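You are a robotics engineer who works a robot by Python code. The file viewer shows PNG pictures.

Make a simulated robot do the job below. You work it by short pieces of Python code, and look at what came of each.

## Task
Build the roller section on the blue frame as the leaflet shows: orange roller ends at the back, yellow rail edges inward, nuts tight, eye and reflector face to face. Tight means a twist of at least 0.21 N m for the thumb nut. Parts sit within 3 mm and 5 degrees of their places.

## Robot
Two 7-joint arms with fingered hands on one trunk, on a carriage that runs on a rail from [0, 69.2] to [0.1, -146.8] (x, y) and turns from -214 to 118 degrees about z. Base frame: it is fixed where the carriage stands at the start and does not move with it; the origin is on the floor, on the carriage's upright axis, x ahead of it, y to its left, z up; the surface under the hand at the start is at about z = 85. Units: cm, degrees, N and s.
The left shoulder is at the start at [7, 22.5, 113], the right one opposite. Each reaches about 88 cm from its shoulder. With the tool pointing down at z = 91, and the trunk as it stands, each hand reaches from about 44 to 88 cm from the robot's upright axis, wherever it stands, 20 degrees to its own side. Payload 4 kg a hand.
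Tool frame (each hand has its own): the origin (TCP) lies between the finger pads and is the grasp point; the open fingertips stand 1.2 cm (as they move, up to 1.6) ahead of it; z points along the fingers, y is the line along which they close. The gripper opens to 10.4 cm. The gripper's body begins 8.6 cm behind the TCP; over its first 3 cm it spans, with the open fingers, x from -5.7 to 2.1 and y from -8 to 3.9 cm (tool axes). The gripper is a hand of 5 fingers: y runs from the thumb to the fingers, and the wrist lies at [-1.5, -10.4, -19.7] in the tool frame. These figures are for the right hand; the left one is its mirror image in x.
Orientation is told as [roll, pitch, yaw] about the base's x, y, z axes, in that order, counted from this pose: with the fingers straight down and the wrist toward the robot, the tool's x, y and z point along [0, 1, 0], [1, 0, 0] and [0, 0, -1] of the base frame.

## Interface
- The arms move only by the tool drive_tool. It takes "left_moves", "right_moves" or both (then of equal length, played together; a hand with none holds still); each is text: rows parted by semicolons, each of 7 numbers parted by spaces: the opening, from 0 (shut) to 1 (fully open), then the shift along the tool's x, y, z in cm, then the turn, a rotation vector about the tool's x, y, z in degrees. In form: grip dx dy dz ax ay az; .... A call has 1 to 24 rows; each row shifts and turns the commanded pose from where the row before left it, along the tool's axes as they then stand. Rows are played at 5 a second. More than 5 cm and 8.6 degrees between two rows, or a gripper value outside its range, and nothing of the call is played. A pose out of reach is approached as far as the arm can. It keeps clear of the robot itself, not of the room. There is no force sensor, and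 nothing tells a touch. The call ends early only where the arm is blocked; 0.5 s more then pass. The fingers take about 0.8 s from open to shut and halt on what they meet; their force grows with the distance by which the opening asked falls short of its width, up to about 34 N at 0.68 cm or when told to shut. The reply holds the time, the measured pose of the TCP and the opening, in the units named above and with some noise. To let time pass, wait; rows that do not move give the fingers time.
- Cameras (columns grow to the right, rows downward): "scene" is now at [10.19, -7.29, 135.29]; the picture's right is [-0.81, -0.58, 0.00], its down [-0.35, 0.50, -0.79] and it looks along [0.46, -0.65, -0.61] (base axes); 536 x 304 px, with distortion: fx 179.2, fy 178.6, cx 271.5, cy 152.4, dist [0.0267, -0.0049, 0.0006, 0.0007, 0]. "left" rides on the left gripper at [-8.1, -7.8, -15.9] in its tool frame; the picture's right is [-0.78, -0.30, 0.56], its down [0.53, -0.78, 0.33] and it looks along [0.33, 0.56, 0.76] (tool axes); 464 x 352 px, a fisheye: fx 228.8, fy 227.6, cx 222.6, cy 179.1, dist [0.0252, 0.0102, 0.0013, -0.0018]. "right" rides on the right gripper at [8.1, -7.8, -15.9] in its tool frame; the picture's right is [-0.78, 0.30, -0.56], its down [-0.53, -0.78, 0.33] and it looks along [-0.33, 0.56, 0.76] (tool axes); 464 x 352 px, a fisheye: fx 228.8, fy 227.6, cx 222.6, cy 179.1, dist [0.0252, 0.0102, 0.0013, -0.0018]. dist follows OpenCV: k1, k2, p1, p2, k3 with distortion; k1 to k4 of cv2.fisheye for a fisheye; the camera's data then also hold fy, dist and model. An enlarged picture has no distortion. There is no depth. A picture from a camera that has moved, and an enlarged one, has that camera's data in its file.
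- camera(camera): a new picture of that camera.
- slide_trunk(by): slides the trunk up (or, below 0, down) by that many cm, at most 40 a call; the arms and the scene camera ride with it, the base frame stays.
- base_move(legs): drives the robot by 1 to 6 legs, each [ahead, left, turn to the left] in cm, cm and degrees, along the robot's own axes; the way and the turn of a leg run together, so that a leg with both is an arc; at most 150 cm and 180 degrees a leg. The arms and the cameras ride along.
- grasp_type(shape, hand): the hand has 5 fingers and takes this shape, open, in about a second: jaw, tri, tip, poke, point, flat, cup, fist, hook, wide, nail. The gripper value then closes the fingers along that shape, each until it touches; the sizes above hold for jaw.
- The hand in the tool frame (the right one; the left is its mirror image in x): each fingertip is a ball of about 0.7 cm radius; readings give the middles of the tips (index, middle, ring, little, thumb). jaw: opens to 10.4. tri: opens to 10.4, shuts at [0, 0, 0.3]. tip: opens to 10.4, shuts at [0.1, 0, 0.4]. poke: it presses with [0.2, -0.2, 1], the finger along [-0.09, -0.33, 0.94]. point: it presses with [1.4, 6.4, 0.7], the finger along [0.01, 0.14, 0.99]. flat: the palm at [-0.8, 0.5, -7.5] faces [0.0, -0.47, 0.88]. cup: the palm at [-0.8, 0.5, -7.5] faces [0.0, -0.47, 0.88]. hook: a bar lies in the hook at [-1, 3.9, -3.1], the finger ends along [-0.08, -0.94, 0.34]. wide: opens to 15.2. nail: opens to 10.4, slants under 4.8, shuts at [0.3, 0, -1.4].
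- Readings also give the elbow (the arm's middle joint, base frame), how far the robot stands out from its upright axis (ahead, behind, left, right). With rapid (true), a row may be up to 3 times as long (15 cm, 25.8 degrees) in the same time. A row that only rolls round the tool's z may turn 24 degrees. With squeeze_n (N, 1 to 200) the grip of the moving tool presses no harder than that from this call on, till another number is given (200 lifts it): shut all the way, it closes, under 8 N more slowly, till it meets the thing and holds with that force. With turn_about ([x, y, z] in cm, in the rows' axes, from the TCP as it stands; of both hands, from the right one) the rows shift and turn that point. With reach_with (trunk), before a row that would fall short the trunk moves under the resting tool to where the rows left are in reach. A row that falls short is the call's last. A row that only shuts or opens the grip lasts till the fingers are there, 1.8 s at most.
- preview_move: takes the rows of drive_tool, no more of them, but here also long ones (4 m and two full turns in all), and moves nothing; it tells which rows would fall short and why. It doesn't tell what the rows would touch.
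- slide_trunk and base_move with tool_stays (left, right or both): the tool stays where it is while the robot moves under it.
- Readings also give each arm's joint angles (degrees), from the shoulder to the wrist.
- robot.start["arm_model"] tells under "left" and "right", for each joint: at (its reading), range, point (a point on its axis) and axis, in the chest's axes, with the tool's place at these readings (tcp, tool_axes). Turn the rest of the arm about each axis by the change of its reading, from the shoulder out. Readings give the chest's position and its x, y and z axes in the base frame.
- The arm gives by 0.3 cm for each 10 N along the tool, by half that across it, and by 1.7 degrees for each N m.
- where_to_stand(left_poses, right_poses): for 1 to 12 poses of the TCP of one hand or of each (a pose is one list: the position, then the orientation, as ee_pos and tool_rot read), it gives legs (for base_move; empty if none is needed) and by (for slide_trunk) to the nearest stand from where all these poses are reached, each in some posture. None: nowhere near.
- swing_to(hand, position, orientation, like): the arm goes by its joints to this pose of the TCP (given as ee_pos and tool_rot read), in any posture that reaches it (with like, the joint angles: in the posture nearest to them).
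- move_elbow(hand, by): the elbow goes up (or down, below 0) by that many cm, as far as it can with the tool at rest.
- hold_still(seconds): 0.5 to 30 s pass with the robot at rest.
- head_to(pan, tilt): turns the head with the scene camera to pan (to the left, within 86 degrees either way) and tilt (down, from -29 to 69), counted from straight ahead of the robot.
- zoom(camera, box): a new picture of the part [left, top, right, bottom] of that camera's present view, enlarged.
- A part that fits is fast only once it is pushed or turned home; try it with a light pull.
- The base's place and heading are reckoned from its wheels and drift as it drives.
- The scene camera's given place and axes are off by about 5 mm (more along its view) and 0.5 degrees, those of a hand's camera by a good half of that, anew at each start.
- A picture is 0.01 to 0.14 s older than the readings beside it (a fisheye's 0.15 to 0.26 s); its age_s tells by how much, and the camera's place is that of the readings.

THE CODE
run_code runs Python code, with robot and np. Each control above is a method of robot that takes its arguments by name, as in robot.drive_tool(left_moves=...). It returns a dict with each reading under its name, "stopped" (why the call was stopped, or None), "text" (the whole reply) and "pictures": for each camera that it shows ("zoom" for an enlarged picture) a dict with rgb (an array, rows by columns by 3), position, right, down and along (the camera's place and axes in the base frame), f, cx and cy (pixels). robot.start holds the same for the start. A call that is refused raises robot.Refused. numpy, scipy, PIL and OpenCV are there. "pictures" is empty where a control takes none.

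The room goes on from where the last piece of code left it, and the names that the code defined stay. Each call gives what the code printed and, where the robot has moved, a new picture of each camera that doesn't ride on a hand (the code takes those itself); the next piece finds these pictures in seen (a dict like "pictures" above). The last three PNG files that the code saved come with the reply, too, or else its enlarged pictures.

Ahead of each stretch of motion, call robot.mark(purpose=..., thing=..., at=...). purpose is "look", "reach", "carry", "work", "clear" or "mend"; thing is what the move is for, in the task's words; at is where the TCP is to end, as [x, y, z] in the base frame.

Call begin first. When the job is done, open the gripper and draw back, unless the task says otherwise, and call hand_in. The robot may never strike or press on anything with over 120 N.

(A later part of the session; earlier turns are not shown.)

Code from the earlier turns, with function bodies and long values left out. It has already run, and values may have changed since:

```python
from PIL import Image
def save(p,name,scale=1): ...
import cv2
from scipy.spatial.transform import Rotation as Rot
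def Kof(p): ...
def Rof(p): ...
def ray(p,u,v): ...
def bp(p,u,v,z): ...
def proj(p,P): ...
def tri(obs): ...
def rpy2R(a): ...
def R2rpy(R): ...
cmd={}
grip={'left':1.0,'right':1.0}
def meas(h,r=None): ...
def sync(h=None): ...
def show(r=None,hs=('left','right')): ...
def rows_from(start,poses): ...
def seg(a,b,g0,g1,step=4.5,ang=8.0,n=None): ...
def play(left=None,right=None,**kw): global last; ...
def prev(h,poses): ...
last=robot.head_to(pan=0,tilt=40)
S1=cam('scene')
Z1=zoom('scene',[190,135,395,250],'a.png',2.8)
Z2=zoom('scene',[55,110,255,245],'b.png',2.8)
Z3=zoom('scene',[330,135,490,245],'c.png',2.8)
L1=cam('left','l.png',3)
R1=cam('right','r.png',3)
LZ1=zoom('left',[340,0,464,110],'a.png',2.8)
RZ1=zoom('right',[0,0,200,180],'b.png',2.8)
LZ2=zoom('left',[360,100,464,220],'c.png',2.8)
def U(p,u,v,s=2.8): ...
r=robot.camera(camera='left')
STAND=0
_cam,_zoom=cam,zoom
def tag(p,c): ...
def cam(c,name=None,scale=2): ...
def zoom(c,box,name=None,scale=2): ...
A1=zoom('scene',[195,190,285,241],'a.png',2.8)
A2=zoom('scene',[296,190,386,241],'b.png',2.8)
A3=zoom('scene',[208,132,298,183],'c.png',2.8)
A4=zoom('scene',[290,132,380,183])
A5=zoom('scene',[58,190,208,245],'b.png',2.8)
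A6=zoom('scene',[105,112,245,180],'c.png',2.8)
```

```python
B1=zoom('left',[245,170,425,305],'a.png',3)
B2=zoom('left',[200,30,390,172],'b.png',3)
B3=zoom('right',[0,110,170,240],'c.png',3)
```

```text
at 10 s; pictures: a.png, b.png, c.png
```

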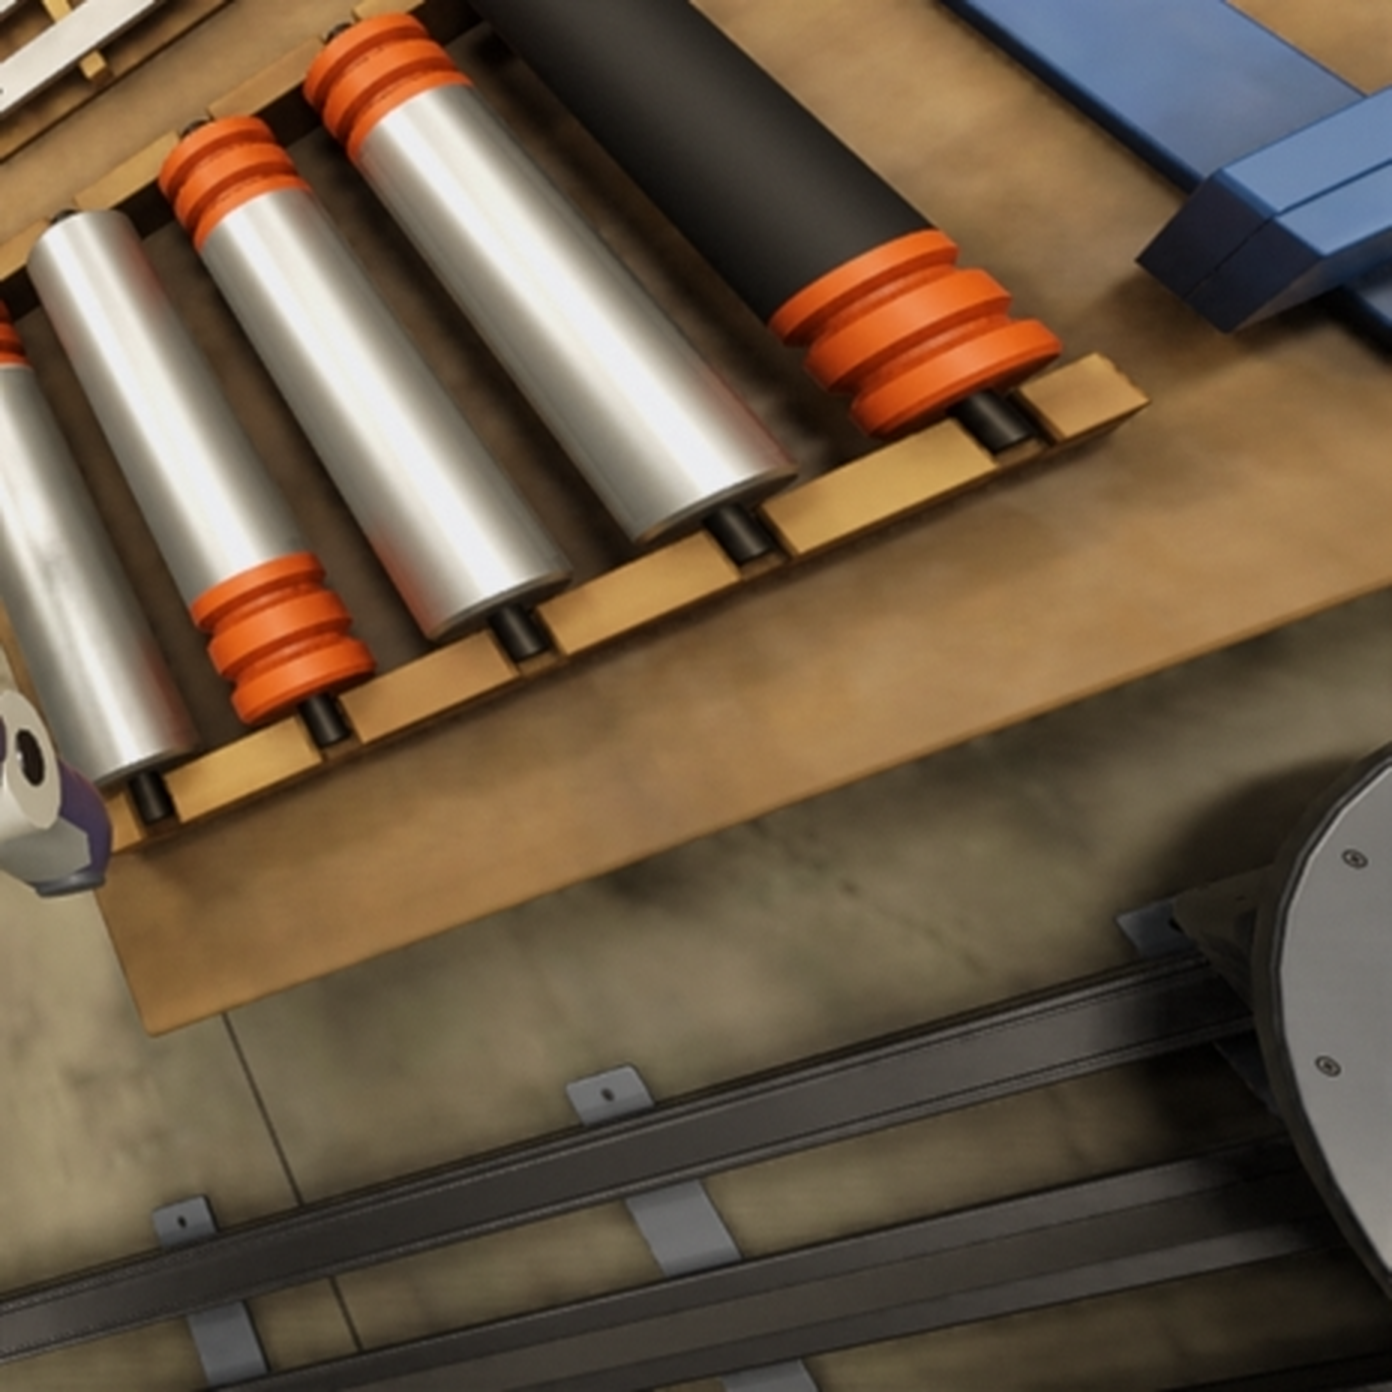

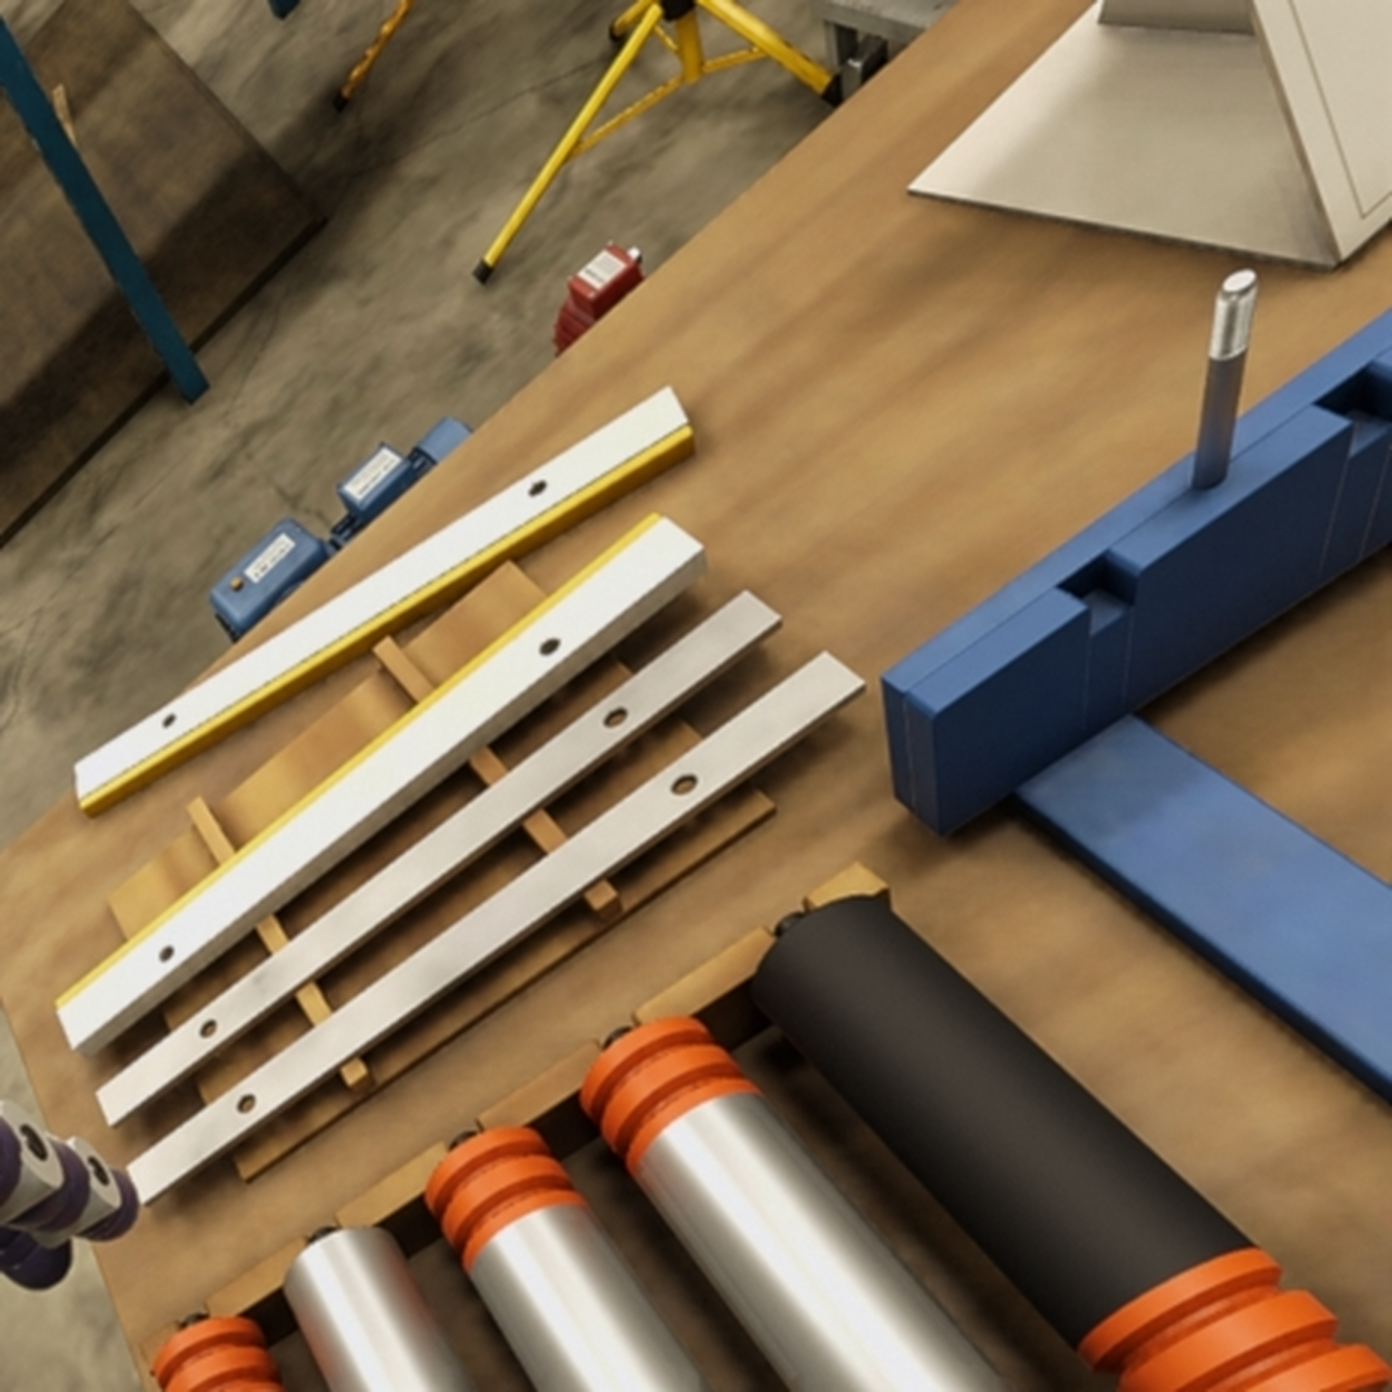

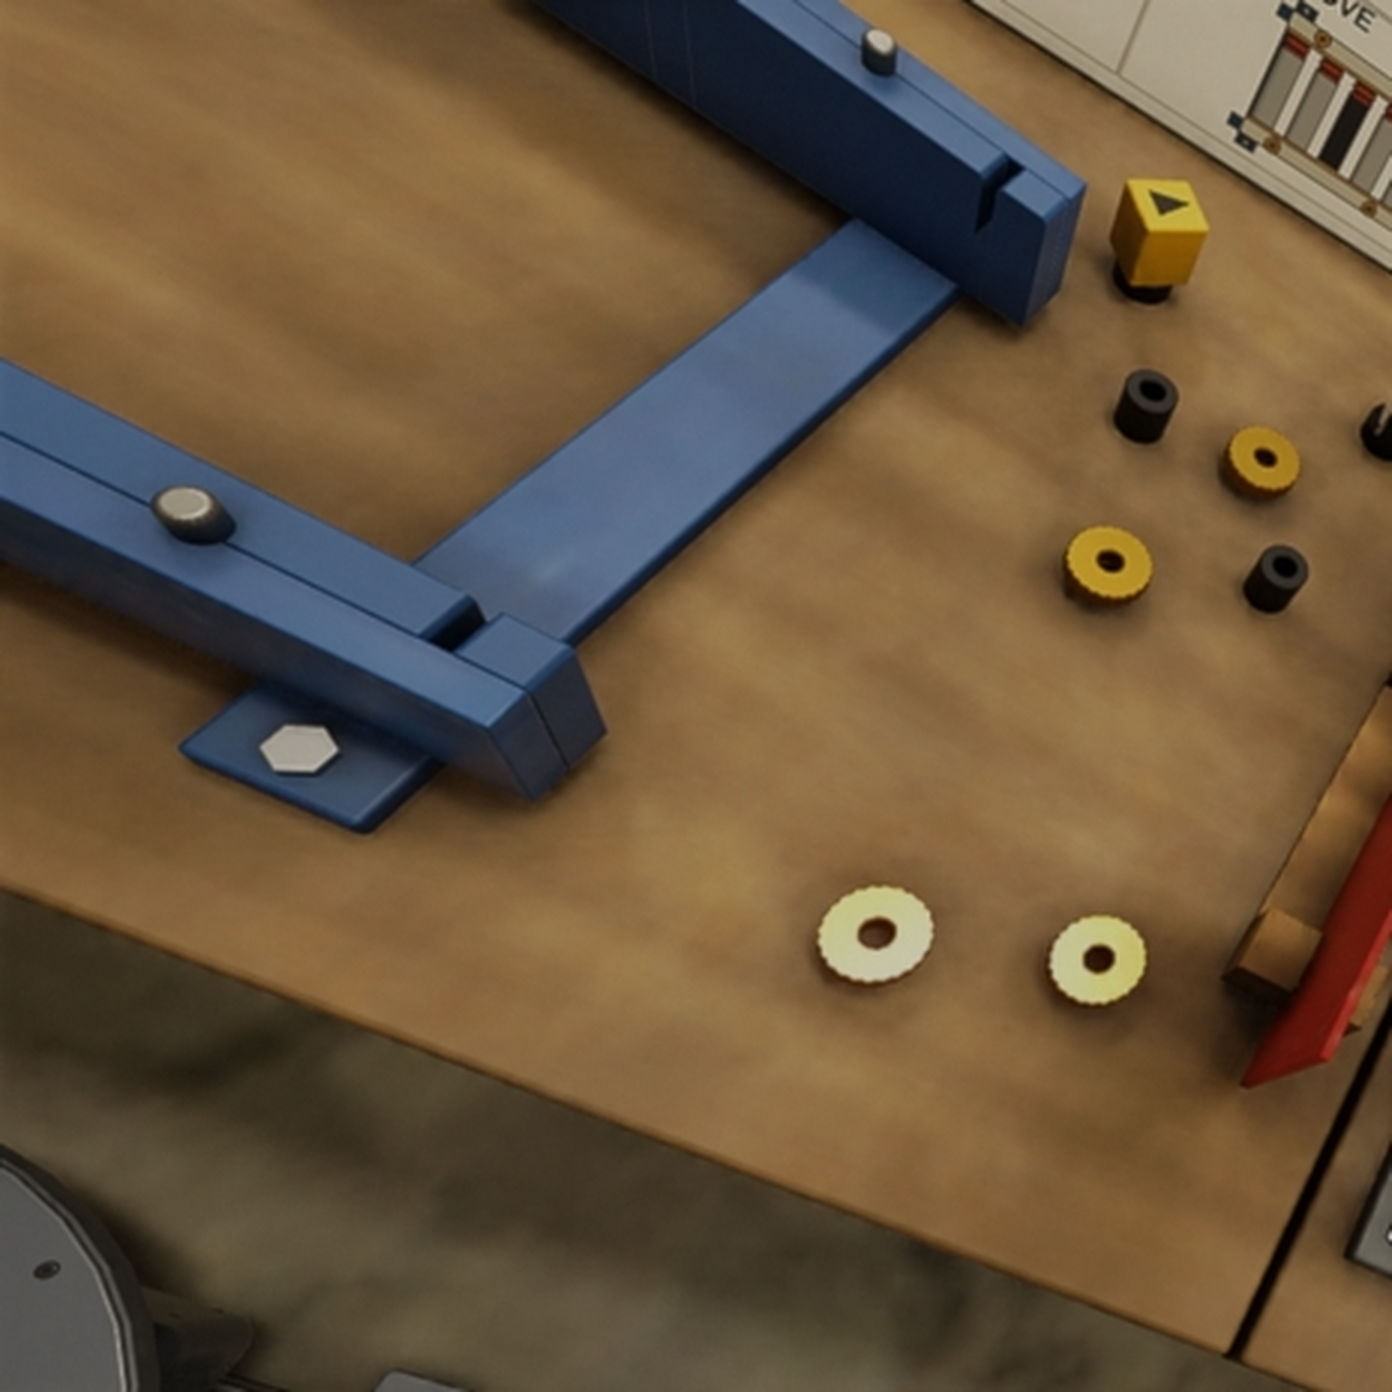

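```python
from scipy.optimize import least_squares
OBS=[]  # (name, picture, u, v, sigma_px)
def ob(name,p,u,v,s=2.8,sig=2.5): OBS.append((name,p,(u+0.5)/s-0.5,(v+0.5)/s-0.5,sig/s))
def obs(p,s,sig=2.5,**k):
    for n,(u,v) in k.items(): ob(n,p,u,v,s,sig)
obs(A1,2.8,sFL=(594,143),spI=(1209,258),boltL=(387,709),cFLo=(39,453),cFLi=(91,301),cFLob=(139,646))
obs(A2,2.8,sFR=(432,140),pF=(996,328),boltR=(1057,700),cFRo=(1440,442),cFRi=(1359,293),cFRob=(1288,637))
obs(A3,2.8,sBL=(565,141),cBLi=(158,411),cBLo=(181,333),cBLib=(209,616),k1R=(74,346),k2R=(123,212),r1R=(162,71),leafBL=(1163,317))
obs(A4,2.8,sBR=(282,139),pB=(703,328),cBRi=(1024,411),cBRo=(985,331),cBRib=(945,616),sp1=(1188,570),n1=(1361,564),eyeT=(980,282))
obs(A5,2.8,rkFR=(1298,538),rkFRi=(1313,481))
obs(A6,2.8,k1L=(556,500),k2L=(620,413),r1L=(668,321),r2L=(960,141),r2R=(1377,207),k1R=(1144,500),k2R=(1177,413),r1R=(1203,320))
obs(Z3,2.8,sp2=(590,297),n2=(500,371),n3=(852,644),n4=(727,703),redF=(1204,572))
obs(Z1,2.8,leafBR=(1322,63))
obs(B1,3,cFLo=(1324,259),cFLi=(1223,168),cFLob=(1228,333),cFLib=(1137,261),rkFR=(1150,402),rkFRi=(1097,353))
obs(B2,3,sBL=(1239,282),cBLi=(934,716),cBLo=(882,680),cBLib=(942,838),k1R=(684,783),k2R=(615,717),r1R=(549,646),r2R=(537,488),k1L=(246,1104),k2L=(208,1028),r1L=(166,953),r2L=(169,721),leafBL=(1339,262))
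obs(LZ1,2.8,sBR=(1127,410),sFL=(1163,1229),spI=(1014,1194),sBL=(418,946))
obs(LZ2,2.8,boltL=(939,849))
obs(B3,3,pF=(185,502),pB=(880,42),boltR=(300,748),cFRo=(490,729),cFRi=(573,648),cFRob=(534,802),cFRib=(607,735),cBRi=(1047,222),cBRo=(1087,186),cBRib=(1024,327),sp1=(1152,389),n1=(1266,457),n2=(1110,561),sp2=(1284,566),n3=(1098,958),n4=(877,933),eyeT=(1150,190),redF=(1244,1085))
obs(RZ1,2.8,sBR=(702,720),sFR=(66,907),spI=(47,840),k1R=(92,332),k2R=(221,344),r1R=(321,335),r2R=(604,459),r2L=(335,160),leafBL=(719,776),leafBR=(1217,1093))
PAR=dict(fx=51.4,fy=-97.2,fyaw=0.,zt=92.5,a=11.4,b=10.95,hs=6.,yp=-20.5,hp=1.,wi=10.1,wo=12.7,yl=20.,yr=-27.5,zb=86.)
PRI={}  # name:(mean,sigma)
def FW(P,X,Y,z):
    c,s=np.cos(np.radians(P['fyaw'])),np.sin(np.radians(P['fyaw']))
    return np.array([P['fx']+c*X-s*Y,P['fy']+s*X+c*Y,z])
DEF={}
for fb,sx in (('F',-1),('B',1)):
    DEF['p'+fb]=lambda P,sx=sx:FW(P,sx*P['a'],P['yp'],P['zt']+P['hp'])
    for lr,sy in (('L',1),('R',-1)):
        DEF['s'+fb+lr]=lambda P,sx=sx,sy=sy:FW(P,sx*P['a'],sy*P['b'],P['zt']+P['hs'])
        for io in 'io':
            for tb in ('','b'):
                DEF['c'+fb+lr+io+tb]=lambda P,sx=sx,sy=sy,io=io,tb=tb:FW(P,sx*P['w'+io],P['yl'] if sy>0 else P['yr'],P['zb'] if tb else P['zt'])
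ZG={'spI':'zsp','sp1':'zsp','sp2':'zsp','spB':'zsp','n1':'znut','n2':'znut','n3':'znut','n4':'znut','k1L':'zk','k1R':'zk','k2L':'zk','k2R':'zk','r1L':'zr1','r1R':'zr1','r2L':'zr2','r2R':'zr2','boltL':'zbo','boltR':'zbo'}
MS={'scene':(0.5,0.5),'left':(0.3,0.3),'right':(0.3,0.3)}
SH={'scene':(0.07,0.07),'left':(0.08,0.12),'right':(0.08,0.12)}
SHID={}
def v6(P,k): return np.array([P.get(k+str(i),0.) for i in range(6)])
def fixpose(p,P,shot=True):
    R=Rof(p); o=np.array(p['position'],float)
    u_,_,vt=np.linalg.svd(R); R=u_@vt
    m=v6(P,'m'+p['cam'])
    if shot and p['shot'] in SHID: m=m+v6(P,'sh%d_'%SHID[p['shot']])
    o=o+R@m[:3]; R=R@Rot.from_rotvec(np.radians(m[3:])).as_matrix()
    return o,R
def fix(p,P=None,shot=True):
    o,R=fixpose(p,P or PAR,shot); q=dict(p); q['position']=o; q['right'],q['down'],q['along']=R.T; return q
def PT(n,P=None):
    P=P or PAR
    if n in DEF: return DEF[n](P)
    return np.array([P[n+'.x'],P[n+'.y'],P[ZG[n]] if n in ZG else P[n+'.z']])
def nrm(p,u,v):
    c=Rof(p).T@ray(p,u,v); return c/np.linalg.norm(c)
def BA(verbose=True):
    for c,(a,b) in MS.items():
        for i in range(6): PAR.setdefault('m'+c+str(i),0.); PRI['m'+c+str(i)]=(0,a if i<3 else b)
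    for n,p,u,v,s in OBS:
        if p['shot'] not in SHID:
            SHID[p['shot']]=len(SHID)
            for i in range(6): k='sh%d_%d'%(SHID[p['shot']],i); PAR[k]=0.; PRI[k]=(0,SH[p['cam']][i//3])
        if n not in DEF and n+'.x' not in PAR:
            oo=[(fix(q),a,b) for m,q,a,b,_ in OBS if m==n]
            X=tri(oo)[0] if len({o[0]['shot'] for o in oo})>1 else bp(*oo[0],PAR.get(ZG.get(n),87))
            PAR[n+'.x'],PAR[n+'.y']=X[:2]
            if n in ZG: PAR.setdefault(ZG[n],X[2])
            else: PAR[n+'.z']=X[2]
    keys=list(PAR)
    shots={}; [shots.setdefault(p['shot'],p) for _,p,_,_,_ in OBS]; sk=list(shots)
    names=sorted({o[0] for o in OBS}); ni=np.array([names.index(o[0]) for o in OBS]); si=np.array([sk.index(o[1]['shot']) for o in OBS])
    D=np.array([nrm(p,u,v) for _,p,u,v,_ in OBS])
    sg=np.array([np.hypot(s*np.arccos(min(1,nrm(p,u,v)@nrm(p,u+5,v)))/5,0.0003) for _,p,u,v,s in OBS])
    E1=np.cross(D,[0,1,0]); E1/=np.linalg.norm(E1,axis=1)[:,None]; E2=np.cross(D,E1)
    pk=list(PRI); pm=np.array([PRI[k][0] for k in pk]); psg=np.array([PRI[k][1] for k in pk])
    def res(x,full=False):
        P=dict(zip(keys,x)); X=np.array([PT(n,P) for n in names])[ni]
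        C=[fixpose(shots[k],P) for k in sk]; O=np.array([c[0] for c in C])[si]; R=np.array([c[1] for c in C])[si]
        c=np.einsum('nij,ni->nj',R,X-O); d=np.linalg.norm(c,axis=1); c/=d[:,None]
        e=np.c_[(c*E1).sum(1),(c*E2).sum(1)]
        if full: return e*d[:,None],e/sg[:,None]
        e=e/sg[:,None]; e=np.sign(e)*np.sqrt(2*4*(np.sqrt(1+e*e/4)-1))
        return np.r_[e.ravel(),(np.array([P[k] for k in pk])-pm)/psg]
    s=least_squares(res,np.array([PAR[k] for k in keys]),method='lm')
    PAR.update(zip(keys,map(float,s.x))); global SD
    SD=dict(zip(keys,np.sqrt(np.abs(np.diag(np.linalg.pinv(s.jac.T@s.jac))))))
    e,z=res(s.x,True)
    if verbose:
        print('rms cm',np.sqrt((e**2).mean()).round(3),'chi',np.sqrt((z**2).mean()).round(2))
        for o,a,b in zip(OBS,e,z):
            if np.abs(b).max()>2.5: print('  big',o[0],o[1]['cam'],SHID[o[1]['shot']],a,b)
        for c in MS: print(c,v6(PAR,'m'+c),'+-',v6(SD,'m'+c))
        print({k:(round(v,2),round(float(SD[k]),2)) for k,v in PAR.items() if '.' not in k and k[0]!='m' and not k.startswith('sh')})
BA()
for n in sorted({o[0] for o in OBS}):
    if n[0]!='c': print(n,PT(n))
```

```text
rms cm 0.056 chi 0.84
  big cFLi left 1 [ 0.11 -0.11] [ 2.82 -2.77]
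  big redF right 2 [-0.02  0.56] [-0.32  8.7 ]
scene [ 0.1  -0.19  0.65 -0.88  0.19 -0.25] +- [0.23 0.23 0.23 0.11 0.16 0.14]
left [-0.01  0.06  0.11 -0.01  0.2   0.03] +- [0.26 0.24 0.23 0.16 0.17 0.18]
right [ 0.07  0.15 -0.27  0.3  -0.04 -0.09] +- [0.26 0.25 0.23 0.16 0.17 0.17]
{'fx': (51.0, 0.26), 'fy': (-97.33, 0.22), 'fyaw': (0.18, 0.18), 'zt': (92.31, 0.31), 'a': (11.37, 0.07), 'b': (10.78, 0.07), 'hs': (6.11, 0.05), 'yp': (-20.36, 0.13), 'hp': (1.15, 0.04), 'wi': (10.1, 0.06), 'wo': (12.64, 0.08), 'yl': (19.81, 0.12), 'yr': (-27.03, 0.16), 'zb': (86.15, 0.34), 'zsp': (87.41, 0.34), 'zbo': (86.57, 0.34), 'zk': (87.24, 0.35), 'zr1': (87.94, 0.36), 'znut': (86.43, 0.35), 'zr2': (86.16, 0.38)}
boltL [ 37.07 -82.    86.57]
boltR [  37.19 -119.95   86.57]
eyeT [  66.48 -125.43   91.34]
k1L [ 69.04 -51.17  87.24]
k1R [ 69.05 -72.73  87.24]
k2L [ 74.21 -51.21  87.24]
k2R [ 74.2  -72.72  87.24]
leafBL [ 72.44 -99.17  85.23]
leafBR [  77.85 -140.25   85.63]
n1 [  62.51 -134.17   86.43]
n2 [  54.37 -132.     86.43]
n3 [  41.36 -139.37   86.43]
n4 [  39.12 -133.46   86.43]
pB [  62.43 -117.65   93.46]
pF [  39.69 -117.73   93.46]
r1L [ 79.32 -51.17  87.94]
r1R [ 79.34 -72.71  87.94]
r2L [ 96.42 -57.04  86.16]
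r2R [ 90.71 -77.74  86.16]
redF [  38.38 -143.5    95.83]
rkFR [ 37.4  -74.44  88.47]
rkFRi [ 38.87 -74.39  88.64]
sBL [ 62.34 -86.52  98.42]
sBR [  62.4  -108.08   98.42]
sFL [ 39.59 -86.59  98.42]
sFR [  39.66 -108.15   98.42]
sp1 [  61.34 -129.44   87.41]
sp2 [  57.83 -137.24   87.41]
spI [ 44.79 -95.15  87.41]
at 10 s; pictures: none, as the robot has not moved
```

```python
OBS[:]=[o for o in OBS if o[0] not in('redF',)]
for k in [k for k in PAR if k.startswith('redF')]: del PAR[k]
def BP(p,u,v,z,s=2.8): return bp(fix(p),(u+0.5)/s-0.5,(v+0.5)/s-0.5,z)
def TR(*a): return tri([(fix(p),(u+0.5)/s-0.5,(v+0.5)/s-0.5) for p,u,v,s in a])
for a,b in zip([(152,534),(415,532),(675,531),(935,529),(1193,527)],[(160,816),(333,738),(535,650),(756,551),(1015,441)]):
    print(TR((A5,*a,2.8),(B1,*b,3)))
print('slots',[BP(A3,u,367,PAR['zt']) for u in (395,460,732,799,1066,1137,1404,1474)])
print('slots',[BP(A4,u,367,PAR['zt']) for u in (42,110,378,445,897,931)])
def circ(c,r,ax=(0,0,1),n=48):
    ax=np.array(ax,float);ax/=np.linalg.norm(ax);e1=np.cross(ax,[0.3,0.5,0.81]);e1/=np.linalg.norm(e1);e2=np.cross(ax,e1)
    t=np.linspace(0,2*np.pi,n+1)[:,None]; return np.array(c,float)+r*(np.cos(t)*e1+np.sin(t)*e2)
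def cyl(p,a,b,r):
    a=np.array(a,float);b=np.array(b,float);ax=(b-a)/np.linalg.norm(b-a);o=fix(p)['position']
    w=(o-a)-ax*((o-a)@ax);d=np.linalg.norm(w);w/=d;n=np.cross(ax,w);k=r/d
    out=[circ(a,r,ax),circ(b,r,ax)]
    for s in(1,-1):
        e=r*(k*w+s*np.sqrt(1-k*k)*n); out.append(np.linspace(a+e,b+e,12))
    return out
def overlay(p,curves,name,s=2.8,crop=None,col=(0,255,0),raw=False):
    im=np.array(Image.fromarray(p['rgb'].astype(np.uint8)).resize((int(p['rgb'].shape[1]*s),int(p['rgb'].shape[0]*s)),Image.LANCZOS)); q=p if raw else fix(p)
    for c in curves:
        c=np.atleast_2d(c)
        if ((c-q['position'])@q['along']).min()<1: continue
        uv=(proj(q,c)+0.5)*s-0.5
        if np.abs(uv).max()>2e4: continue
        if len(c)==1: cv2.drawMarker(im,tuple(int(round(x)) for x in uv[0]),col,cv2.MARKER_CROSS,10,1)
        else: cv2.polylines(im,[np.round(uv*16).astype(np.int32)],False,col,1,cv2.LINE_AA,4)
    if crop: im=im[crop[1]:crop[3],crop[0]:crop[2]]
    if name: Image.fromarray(im).save(name)
    return im
AM=robot.start['arm_model']
def fk(h,q,links=False):
    m=AM[h];T=np.eye(4);L=[];ax=[]
    for i in range(7):
        a=np.array(m['axis'][i],float);a/=np.linalg.norm(a);pt=np.array(m['point'][i]);L.append(T[:3,:3]@pt+T[:3,3]);ax.append(T[:3,:3]@a)
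        R=Rot.from_rotvec(a*np.radians(q[i]-m['at'][i])).as_matrix();M=np.eye(4);M[:3,:3]=R;M[:3,3]=pt-R@pt;T=T@M
    p=T[:3,:3]@np.array(m['tcp'])+T[:3,3];R=T[:3,:3]@np.array(m['tool_axes']).T
    return (p,R,np.array(L),np.array(ax)) if links else (p,R)
def ik(h,p,R,q0,chest=None,hd=0,it=60,w=0.15):
    ch=np.array(chest if chest is not None else last['chest position']);C=Rot.from_euler('z',hd,degrees=True).as_matrix()
    p=C.T@(p-ch);R=C.T@R;q=np.array(q0,float);rg=np.array(AM[h]['range']);mid=rg.mean(1);hw=(rg[:,1]-rg[:,0])/2
    for i in range(it):
        a,B,L,ax=fk(h,q,True);e=np.r_[p-a,20*Rot.from_matrix(R@B.T).as_rotvec()]
        J=np.r_[np.cross(ax,a-L).T,20*ax.T];Ji=J.T@np.linalg.inv(J@J.T+1.0*np.eye(6))
        z=(q-mid)/hw; g=-w*z**7*(i<it-10)
        dq=Ji@e+(np.eye(7)-np.linalg.pinv(J)@J)@g;dq*=min(1,0.3/max(1e-9,np.abs(dq).max()))
        q=np.clip(q+np.degrees(dq),rg[:,0]+1,rg[:,1]-1)
    return q,np.linalg.norm(e),C@L[3]+ch
for h in('left','right'): print(fk(h,last[h+'_joint angles'])[0]+last['chest position'],last[h+'_ee_pos'])
```

```text
(array([ 37.71, -45.25,  88.43]), [0.09, 0.09])
(array([ 37.79, -51.79,  88.33]), [0.07, 0.07])
(array([ 37.74, -58.54,  88.49]), [0.09, 0.09])
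(array([ 37.81, -65.07,  88.39]), [0.07, 0.07])
(array([ 37.77, -71.66,  88.44]), [0.01, 0.01])
slots [array([ 62.47, -82.25,  92.31]), array([ 62.47, -83.63,  92.31]), array([ 62.48, -89.43,  92.31]), array([ 62.48, -90.86,  92.31]), array([ 62.49, -96.56,  92.31]), array([ 62.49, -98.07,  92.31]), array([  62.5 , -103.78,   92.31]), array([  62.5 , -105.28,   92.31])]
slots [array([  62.51, -103.81,   92.31]), array([  62.51, -105.26,   92.31]), array([  62.52, -110.97,   92.31]), array([  62.53, -112.4 ,   92.31]), array([  62.54, -122.06,   92.31]), array([  62.54, -122.79,   92.31])]
[ 41.69 -52.81 113.16] [42.05, -53.01, 113.0]
[  39.47 -144.81  112.69] [39.19, -145.12, 112.78]
at 10 s; pictures: none, as the robot has not moved
```

```python
RY=[-45.25,-51.85,-58.46,-65.07,-71.67]
def rollc(p,c,ax=(1,0,0),Lb=19.4,La=22.4,r=2.5,ra=0.55):
    c=np.array(c,float);ax=np.array(ax,float)
    return cyl(p,c-ax*Lb/2,c+ax*Lb/2,r)+cyl(p,c-ax*La/2,c+ax*La/2,ra)[:2]
for p,n,s in((B1,'a.png',3),(B2,'b.png',3),(Z2,'c.png',2.8)):
    overlay(p,sum([rollc(p,[49.0,y+0.03,88.4],(1,0.003,0)) for y in RY],[]),n,s)
q0=last['left_joint angles']
for pos in([49,-45.2,89],[49,-51.8,89],[49,-71.7,89],[51,-83,92],[51,-97.3,92],[51,-111.7,92]):
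    for yaw in(-90,90):
        best=None
        for seed in (q0,[40,30,-40,80,0,-80,-60],[40,60,-40,80,80,-80,120],[60,30,-60,80,100,-60,-100]):
            q,e,el=ik('left',np.array(pos,float),rpy2R([0,0,yaw]),seed)
            if best is None or e<best[1]-0.02: best=(q,e,el)
        print(pos,yaw,np.round(best[0]),round(best[1],2),np.round(best[2]))
```

```text
[49, -45.2, 89] -90 [ 72.  71. -71.  63. 121. -94. -98.] 0.0 [ 19. -42. 110.]
[49, -45.2, 89] 90 [  81.   73.  -86.  103.   54. -104.  117.] 0.0 [ 19. -41. 111.]
[49, -51.8, 89] -90 [ 68.  72. -68.  77. 120. -88. -87.] 0.0 [ 18. -41. 109.]
[49, -51.8, 89] 90 [  92.   67. -100.  108.   60. -106.  129.] 0.0 [ 22. -43. 113.]
[49, -71.7, 89] -90 [ 66.  62. -66. 100. 110. -73. -57.] 0.0 [ 23. -44. 106.]
[49, -71.7, 89] 90 [ 108.   35. -121.  109.   86. -101.  160.] 0.0 [ 35. -55. 121.]
[51, -83, 92] -90 [ 71.  46. -66. 100. 103. -73. -41.] 0.0 [ 31. -50. 106.]
[51, -83, 92] 90 [ 116.   13. -125.   96.  103.  -96.  162.] 0.0 [ 38. -67. 126.]
[51, -97.3, 92] -90 [ 74.  27. -70.  95.  93. -70. -27.] 0.0 [ 37. -60. 105.]
[51, -97.3, 92] 90 [ 113.  -10. -122.   75.  112.  -99.  162.] 0.0 [ 38. -81. 125.]
[51, -111.7, 92] -90 [ 77.   5. -75.  79.  87. -66. -21.] 0.0 [ 40. -72. 106.]
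[51, -111.7, 92] 90 [  96.  -22. -107.   37.   95. -114.  155.] 10.48 [ 38. -88. 116.]
at 10 s; pictures: a.png, b.png, c.png
```

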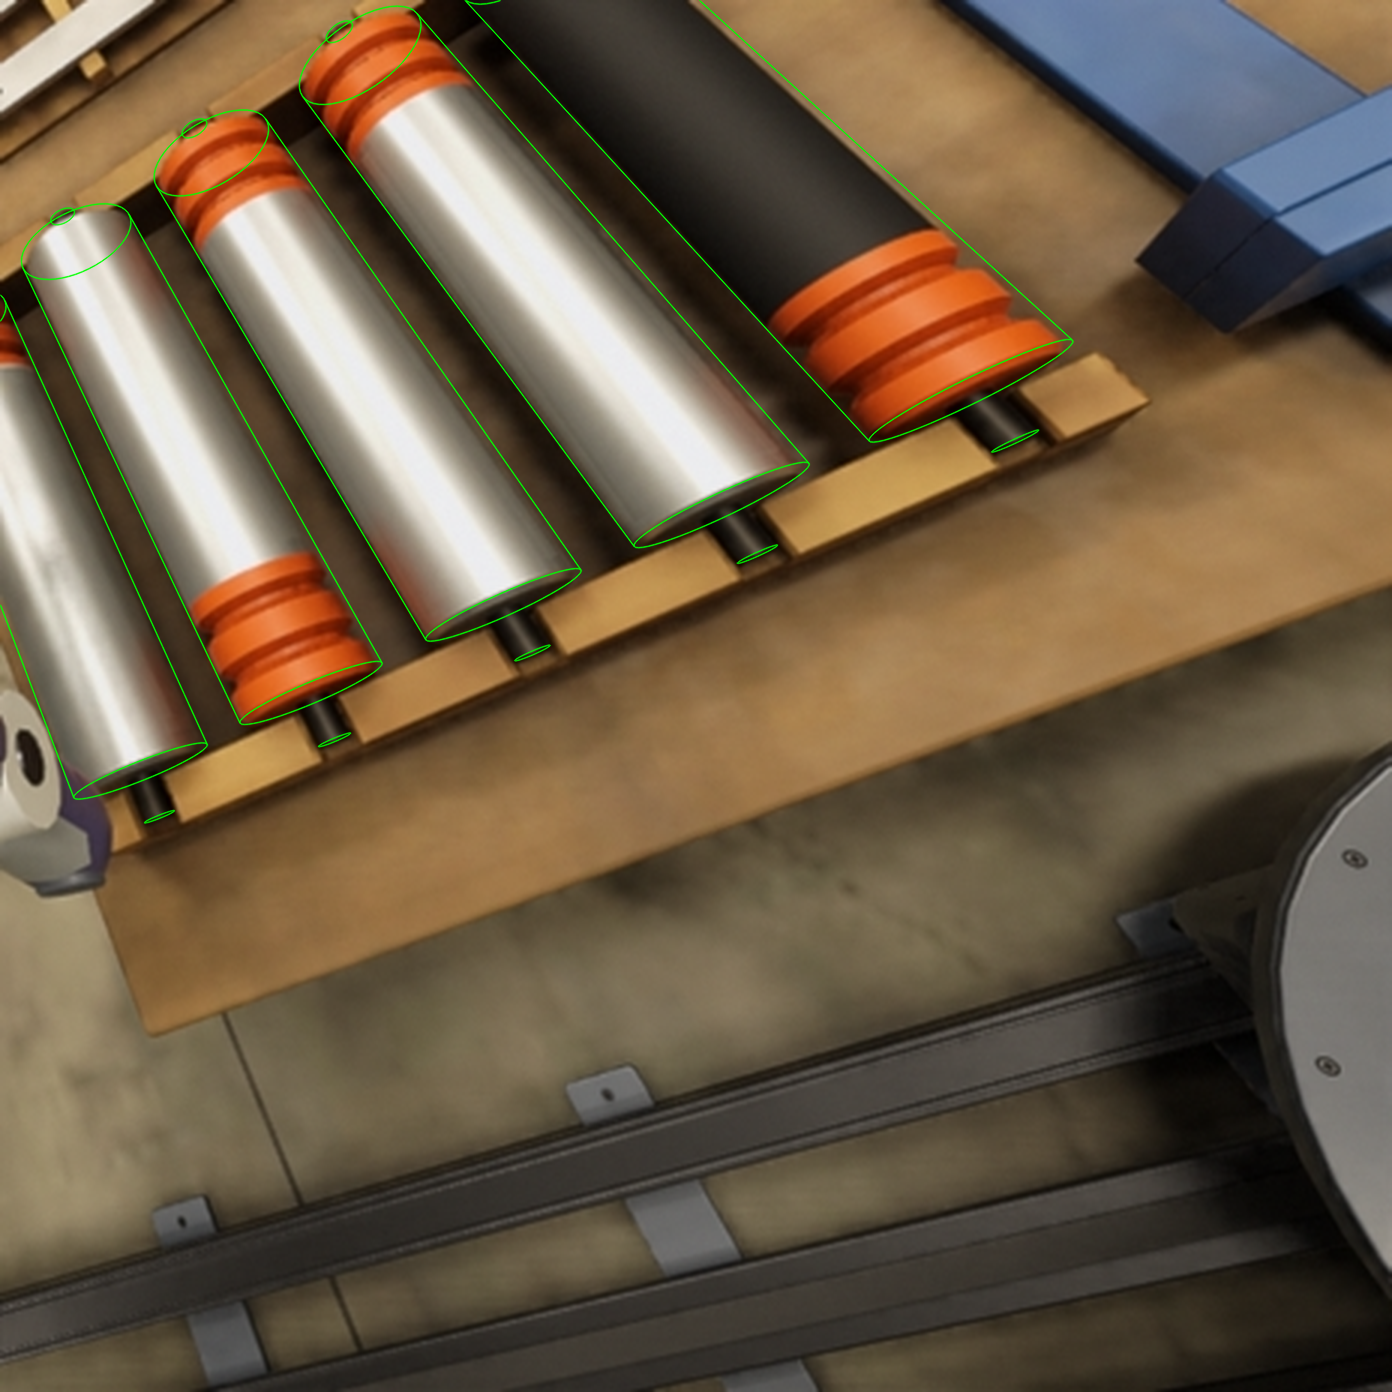

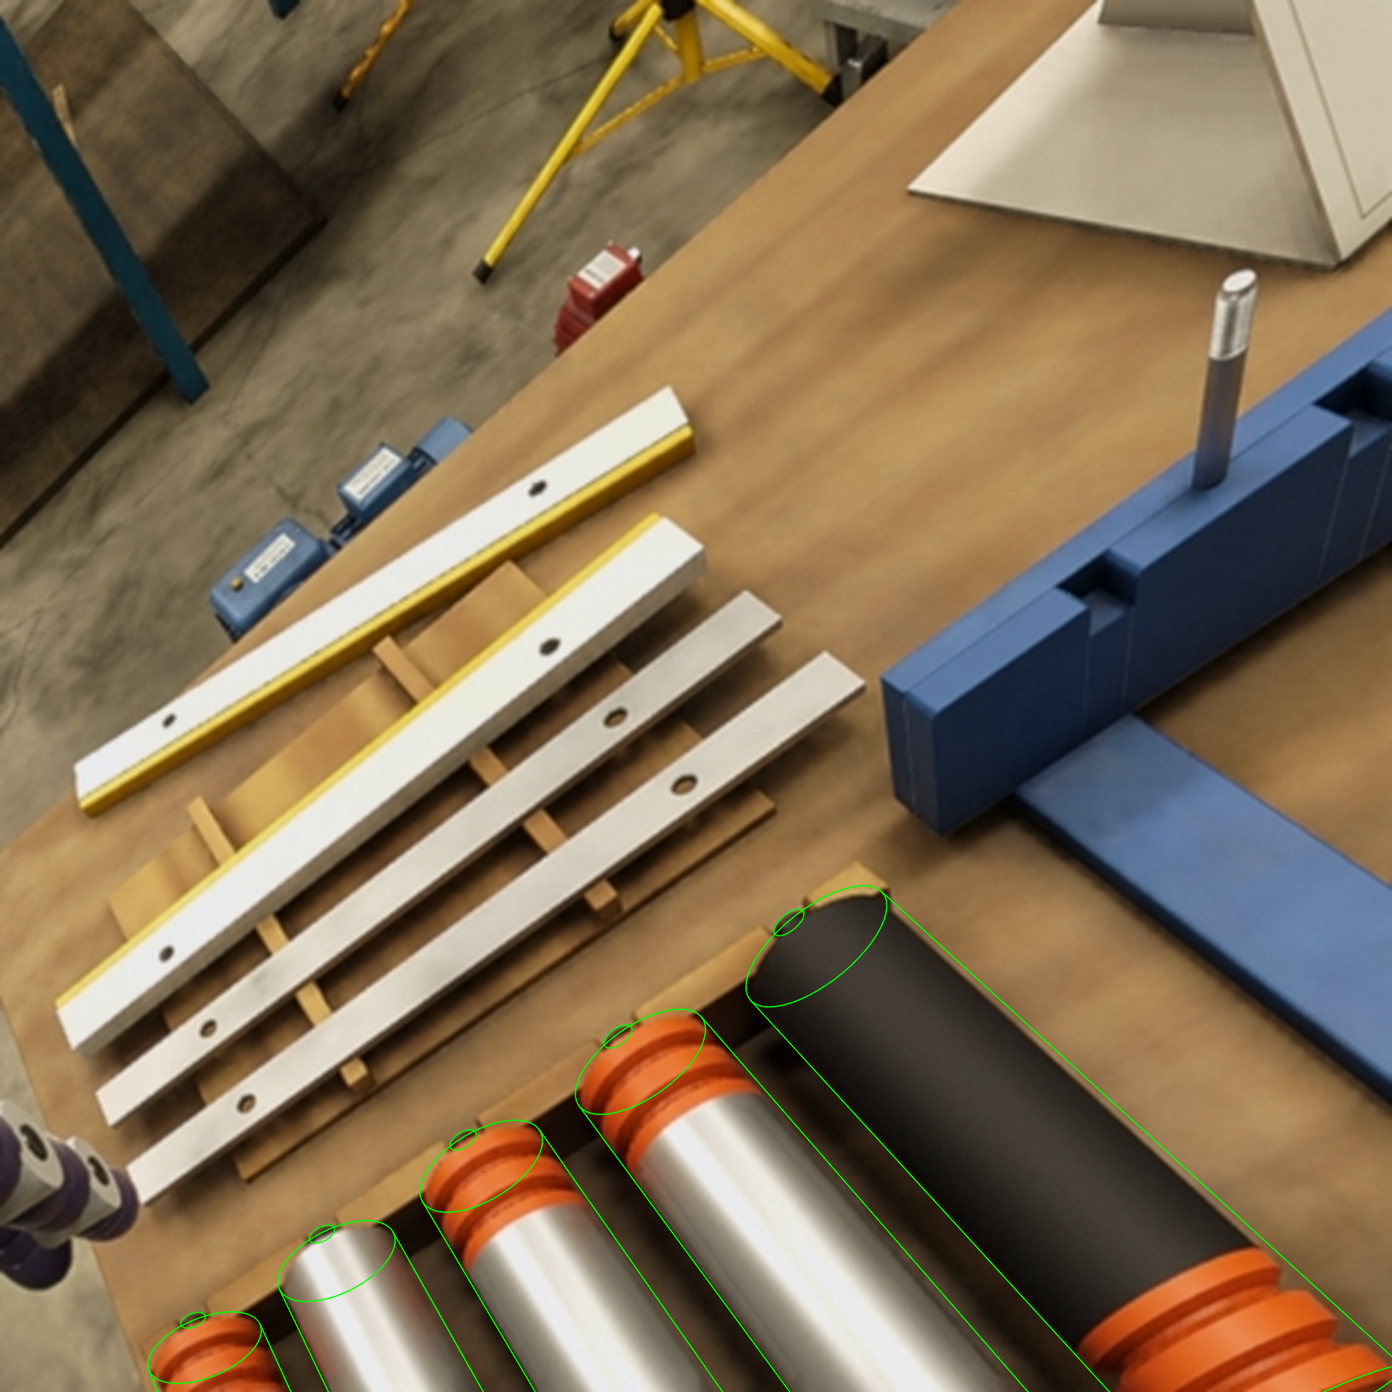

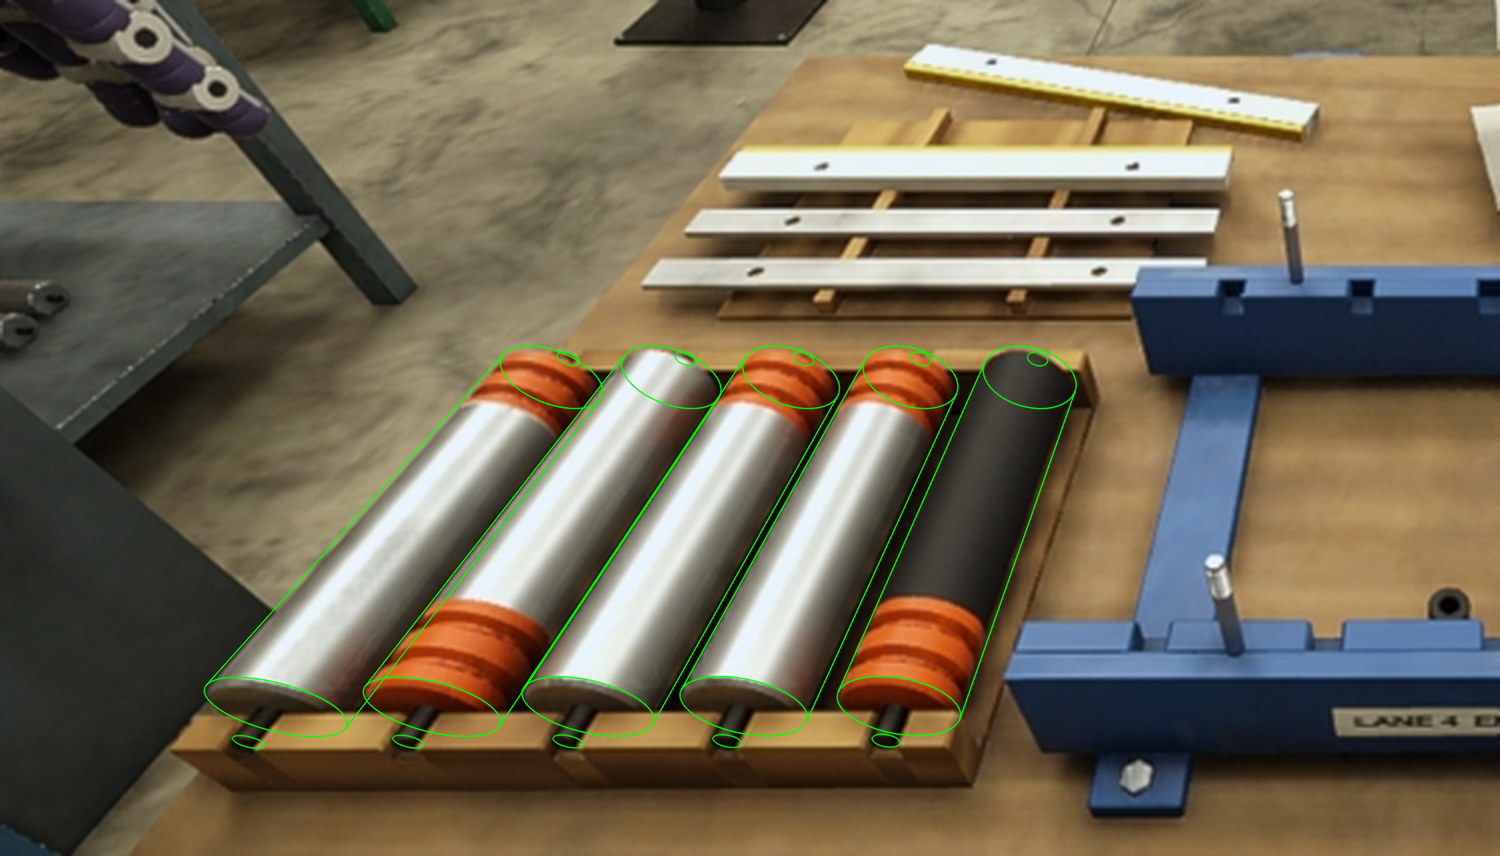

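```python
import time
def path(h,wps,blend=1.6,start=None):
    """wps: (pos, rpy, grip[, cm per row]); rounded corners"""
    p0,Rr=start or cmd[h]; a0=R2rpy(Rr); 
    a0[2]+=360*np.round((YAW.get(h,0)-a0[2])/360)
    K=[np.r_[p0,a0,grip[h]]]; T=[0.]
    for w in wps:
        k=np.r_[np.array(w[0],float),K[-1][3:6] if w[1] is None else np.array(w[1],float),K[-1][6] if w[2] is None else w[2]]
        sp=w[3] if len(w)>3 else 4.4
        d=max(np.linalg.norm(k[:3]-K[-1][:3])/sp,np.linalg.norm(k[3:6]-K[-1][3:6])/8.0,1e-3)
        K.append(k);T.append(T[-1]+d)
    K=np.array(K);tot=T[-1]+blend;n=max(1,int(np.ceil(tot-1e-6)));out=[]
    for i in range(1,n+1):
        t=i*tot/n;ts=np.linspace(t-blend,t,21)
        k=np.array([np.interp(ts,T,K[:,j]).mean() for j in range(7)])
        out.append((k[:3],rpy2R(k[3:6]),float(np.clip(k[6],0,1))))
    return out
YAW={}
def go(h,wps,blend=1.6,**kw):
    P=path(h,wps,blend); r=play(**{h:P},**kw); YAW[h]=R2rpy(cmd[h][1])[2]; return r
def go2(wl,wr,blend=1.6,**kw):
    r=play(left=path('left',wl,blend),right=path('right',wr,blend),**kw)
    for h in('left','right'): YAW[h]=R2rpy(cmd[h][1])[2]
    return r
def chk(h,wps):
    P=path(h,wps); P=P[::max(1,int(np.ceil(len(P)/22)))]+[P[-1]]
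    return prev(h,P)
def setgrip(h,g,n=1,**kw): return play(**{h:[(cmd[h][0],cmd[h][1],g)]*n},**kw)
robot.mark(purpose='reach',thing='spacer inside the frame',at=[44.8,-95.2,96])
last=robot.slide_trunk(by=8); show()
last=robot.grasp_type(shape='tri',hand='right'); print(last['right_fingertips'],last['right_finger_gap']); sync()
S2=cam('scene')
W=[([44.8,-98,106],[0,0,85],0.42),([44.8,-95.2,96],[0,0,90],0.42,3)]
print(chk('right',W)); print(chk('right',W+[([44.8,-95.2,86.8],[0,0,90],0.42,3)]))
```

```text
left [42.01, -53.04, 121.13] [0.0, 0.0, -0.2] gap 10.36 J [85.0, 91.0, -46.0, 116.0, 91.0, -92.0, 26.0] elb [8.0, -39.0, 122.0]
right [39.32, -144.97, 120.63] [0.0, 0.1, -0.4] gap 10.36 J [10.0, 78.0, 39.0, 111.0, 84.0, -105.0, 14.0] elb [9.0, -152.0, 116.0]
t 11.3 base [0.0, -96.26, -0.3] chest [0.15, -95.7, 120.85]
[[0.91, 5.74, 0.25], [-0.91, 5.98, 0.35], [-2.5, -0.67, -5.21], [-3.64, -0.9, -5.59], [0.02, -5.86, 0.22]] 10.18
right hand would fall short: row 15, 16, 17 (row 15: joint 1, 2 at its end (1 is at the shoulder); short by 2.9 cm and 1.0 degrees; another posture of the arm reaches the last pose; with reach_with the robot looks for a place from which the rows are in reach)
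right fingertips at the last pose, as now bent (base frame): [[43.9, -89.2, 95.8], [45.7, -89.1, 95.7], [47.3, -95.7, 101.3], [48.4, -95.9, 101.7], [44.8, -100.9, 95.9]]
right hand would fall short: row 14, 15, 16, 17, 18, 19 (row 14: joint 1, 2 at its end (1 is at the shoulder); short by 0.3 cm and 0.0 degrees; another posture of the arm reaches the last pose; with reach_with the robot looks for a place from which the rows are in reach)
right fingertips at the last pose, as now bent (base frame): [[44.0, -89.3, 86.6], [45.8, -89.2, 86.5], [47.4, -95.8, 92.1], [48.5, -96.0, 92.5], [44.9, -101.0, 86.7]]
at 12 s; pictures: scene
```

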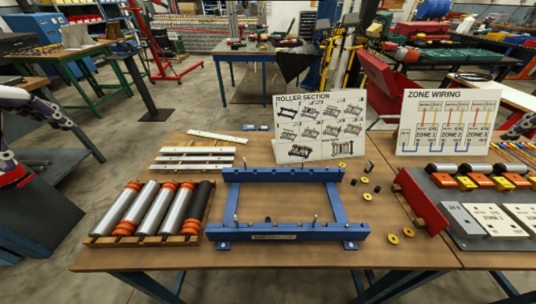

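```python
S2z=zoom('scene',[195,150,385,258])
def short(t): return t.split('\n')[0][:260]
for W in ([([46,-112,112],[0,0,40],0.6),([44.8,-95.2,104],[0,0,90],0.42),([44.8,-95.2,86.8],[0,0,90],0.42)],
          [([52,-125,112],[0,0,20],0.6),([46,-98,104],[0,0,90],0.42),([44.8,-95.2,86.8],[0,0,90],0.42)],
          [([50,-105,108],[0,0,40],0.6),([44.8,-95.2,102],[0,0,90],0.42),([44.8,-95.2,86.8],[0,0,90],0.42)],
          [([44.8,-95.2,104],[0,0,60],0.42),([44.8,-95.2,86.8],[0,0,60],0.42)]):
    print(short(chk('right',W)))
q=last['right_joint angles']
for (p,R,g) in path('right',[([44.8,-98,106],[0,0,85],0.42),([44.8,-95.2,86.8],[0,0,90],0.42,3)])[::2]:
    q,e,el=ik('right',p,R,q); print(p,np.round(q),round(e,2),np.round(el))
```

```text
right hand would fall short: row 15, 16, 17, 18, 19, 20 (row 15: joint 1, 2 at its end (1 is at the shoulder); short by 0.3 cm and 1.0 degrees; another posture of the arm reaches the last pose; with reach_with the robot looks for a place from which the rows ar
right hand would fall short: row 17, 18, 19, 20, 21 (row 17: joint 1, 2 at its end (1 is at the shoulder); short by 1.4 cm and 1.0 degrees; another posture of the arm reaches the last pose; with reach_with the robot looks for a place from which the rows are in
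right hand would fall short: row 17, 18, 19, 20, 21, 22 (row 17: joint 1, 2 at its end (1 is at the shoulder); short by 0.8 cm and 3.0 degrees; another posture of the arm reaches the last pose; with reach_with the robot looks for a place from which the rows ar
right hand would fall short: row 14, 15, 16, 17, 18 (row 14: joint 1, 2 at its end (1 is at the shoulder); short by 2.2 cm and 1.0 degrees; another posture of the arm reaches the last pose; with reach_with the robot looks for a place from which the rows are in
[  39.33 -143.89  120.23] [-13.  81.  58. 113.  89. -99.  14.] 0.0 [   7. -152.  117.]
[  40.23 -136.36  117.9 ] [-16.  84.  54. 120.  96. -90.  13.] 0.0 [   8. -152.  118.]
[  41.19 -128.28  115.39] [-14.  91.  42. 125. 103. -75.   9.] 0.0 [   9. -152.  123.]
[  42.15 -120.2   112.88] [-20. 107.  36. 128. 111. -55.   2.] 0.0 [  12. -150.  131.]
[  43.12 -112.11  110.38] [-35. 122.  44. 126. 118. -42.  -8.] 0.0 [  19. -146.  136.]
[  44.08 -104.03  107.87] [-49. 135.  54. 120. 124. -37. -18.] 0.0 [  27. -141.  136.]
[ 44.78 -97.92 104.48] [-60. 146.  59. 113. 126. -35. -27.] 0.0 [  33. -136.  135.]
[ 44.8  -96.95  98.79] [-65. 146.  57. 112. 121. -30. -28.] 2.23 [  34. -136.  132.]
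[ 44.8  -96.11  93.05] [-65. 146.  51. 111. 121. -21. -33.] 7.55 [  34. -136.  132.]
[ 44.8  -95.33  87.7 ] [-65. 146.  46. 109. 123. -15. -37.] 13.26 [  34. -136.  132.]
at 12 s; pictures: scene, 042_zoom.png
```

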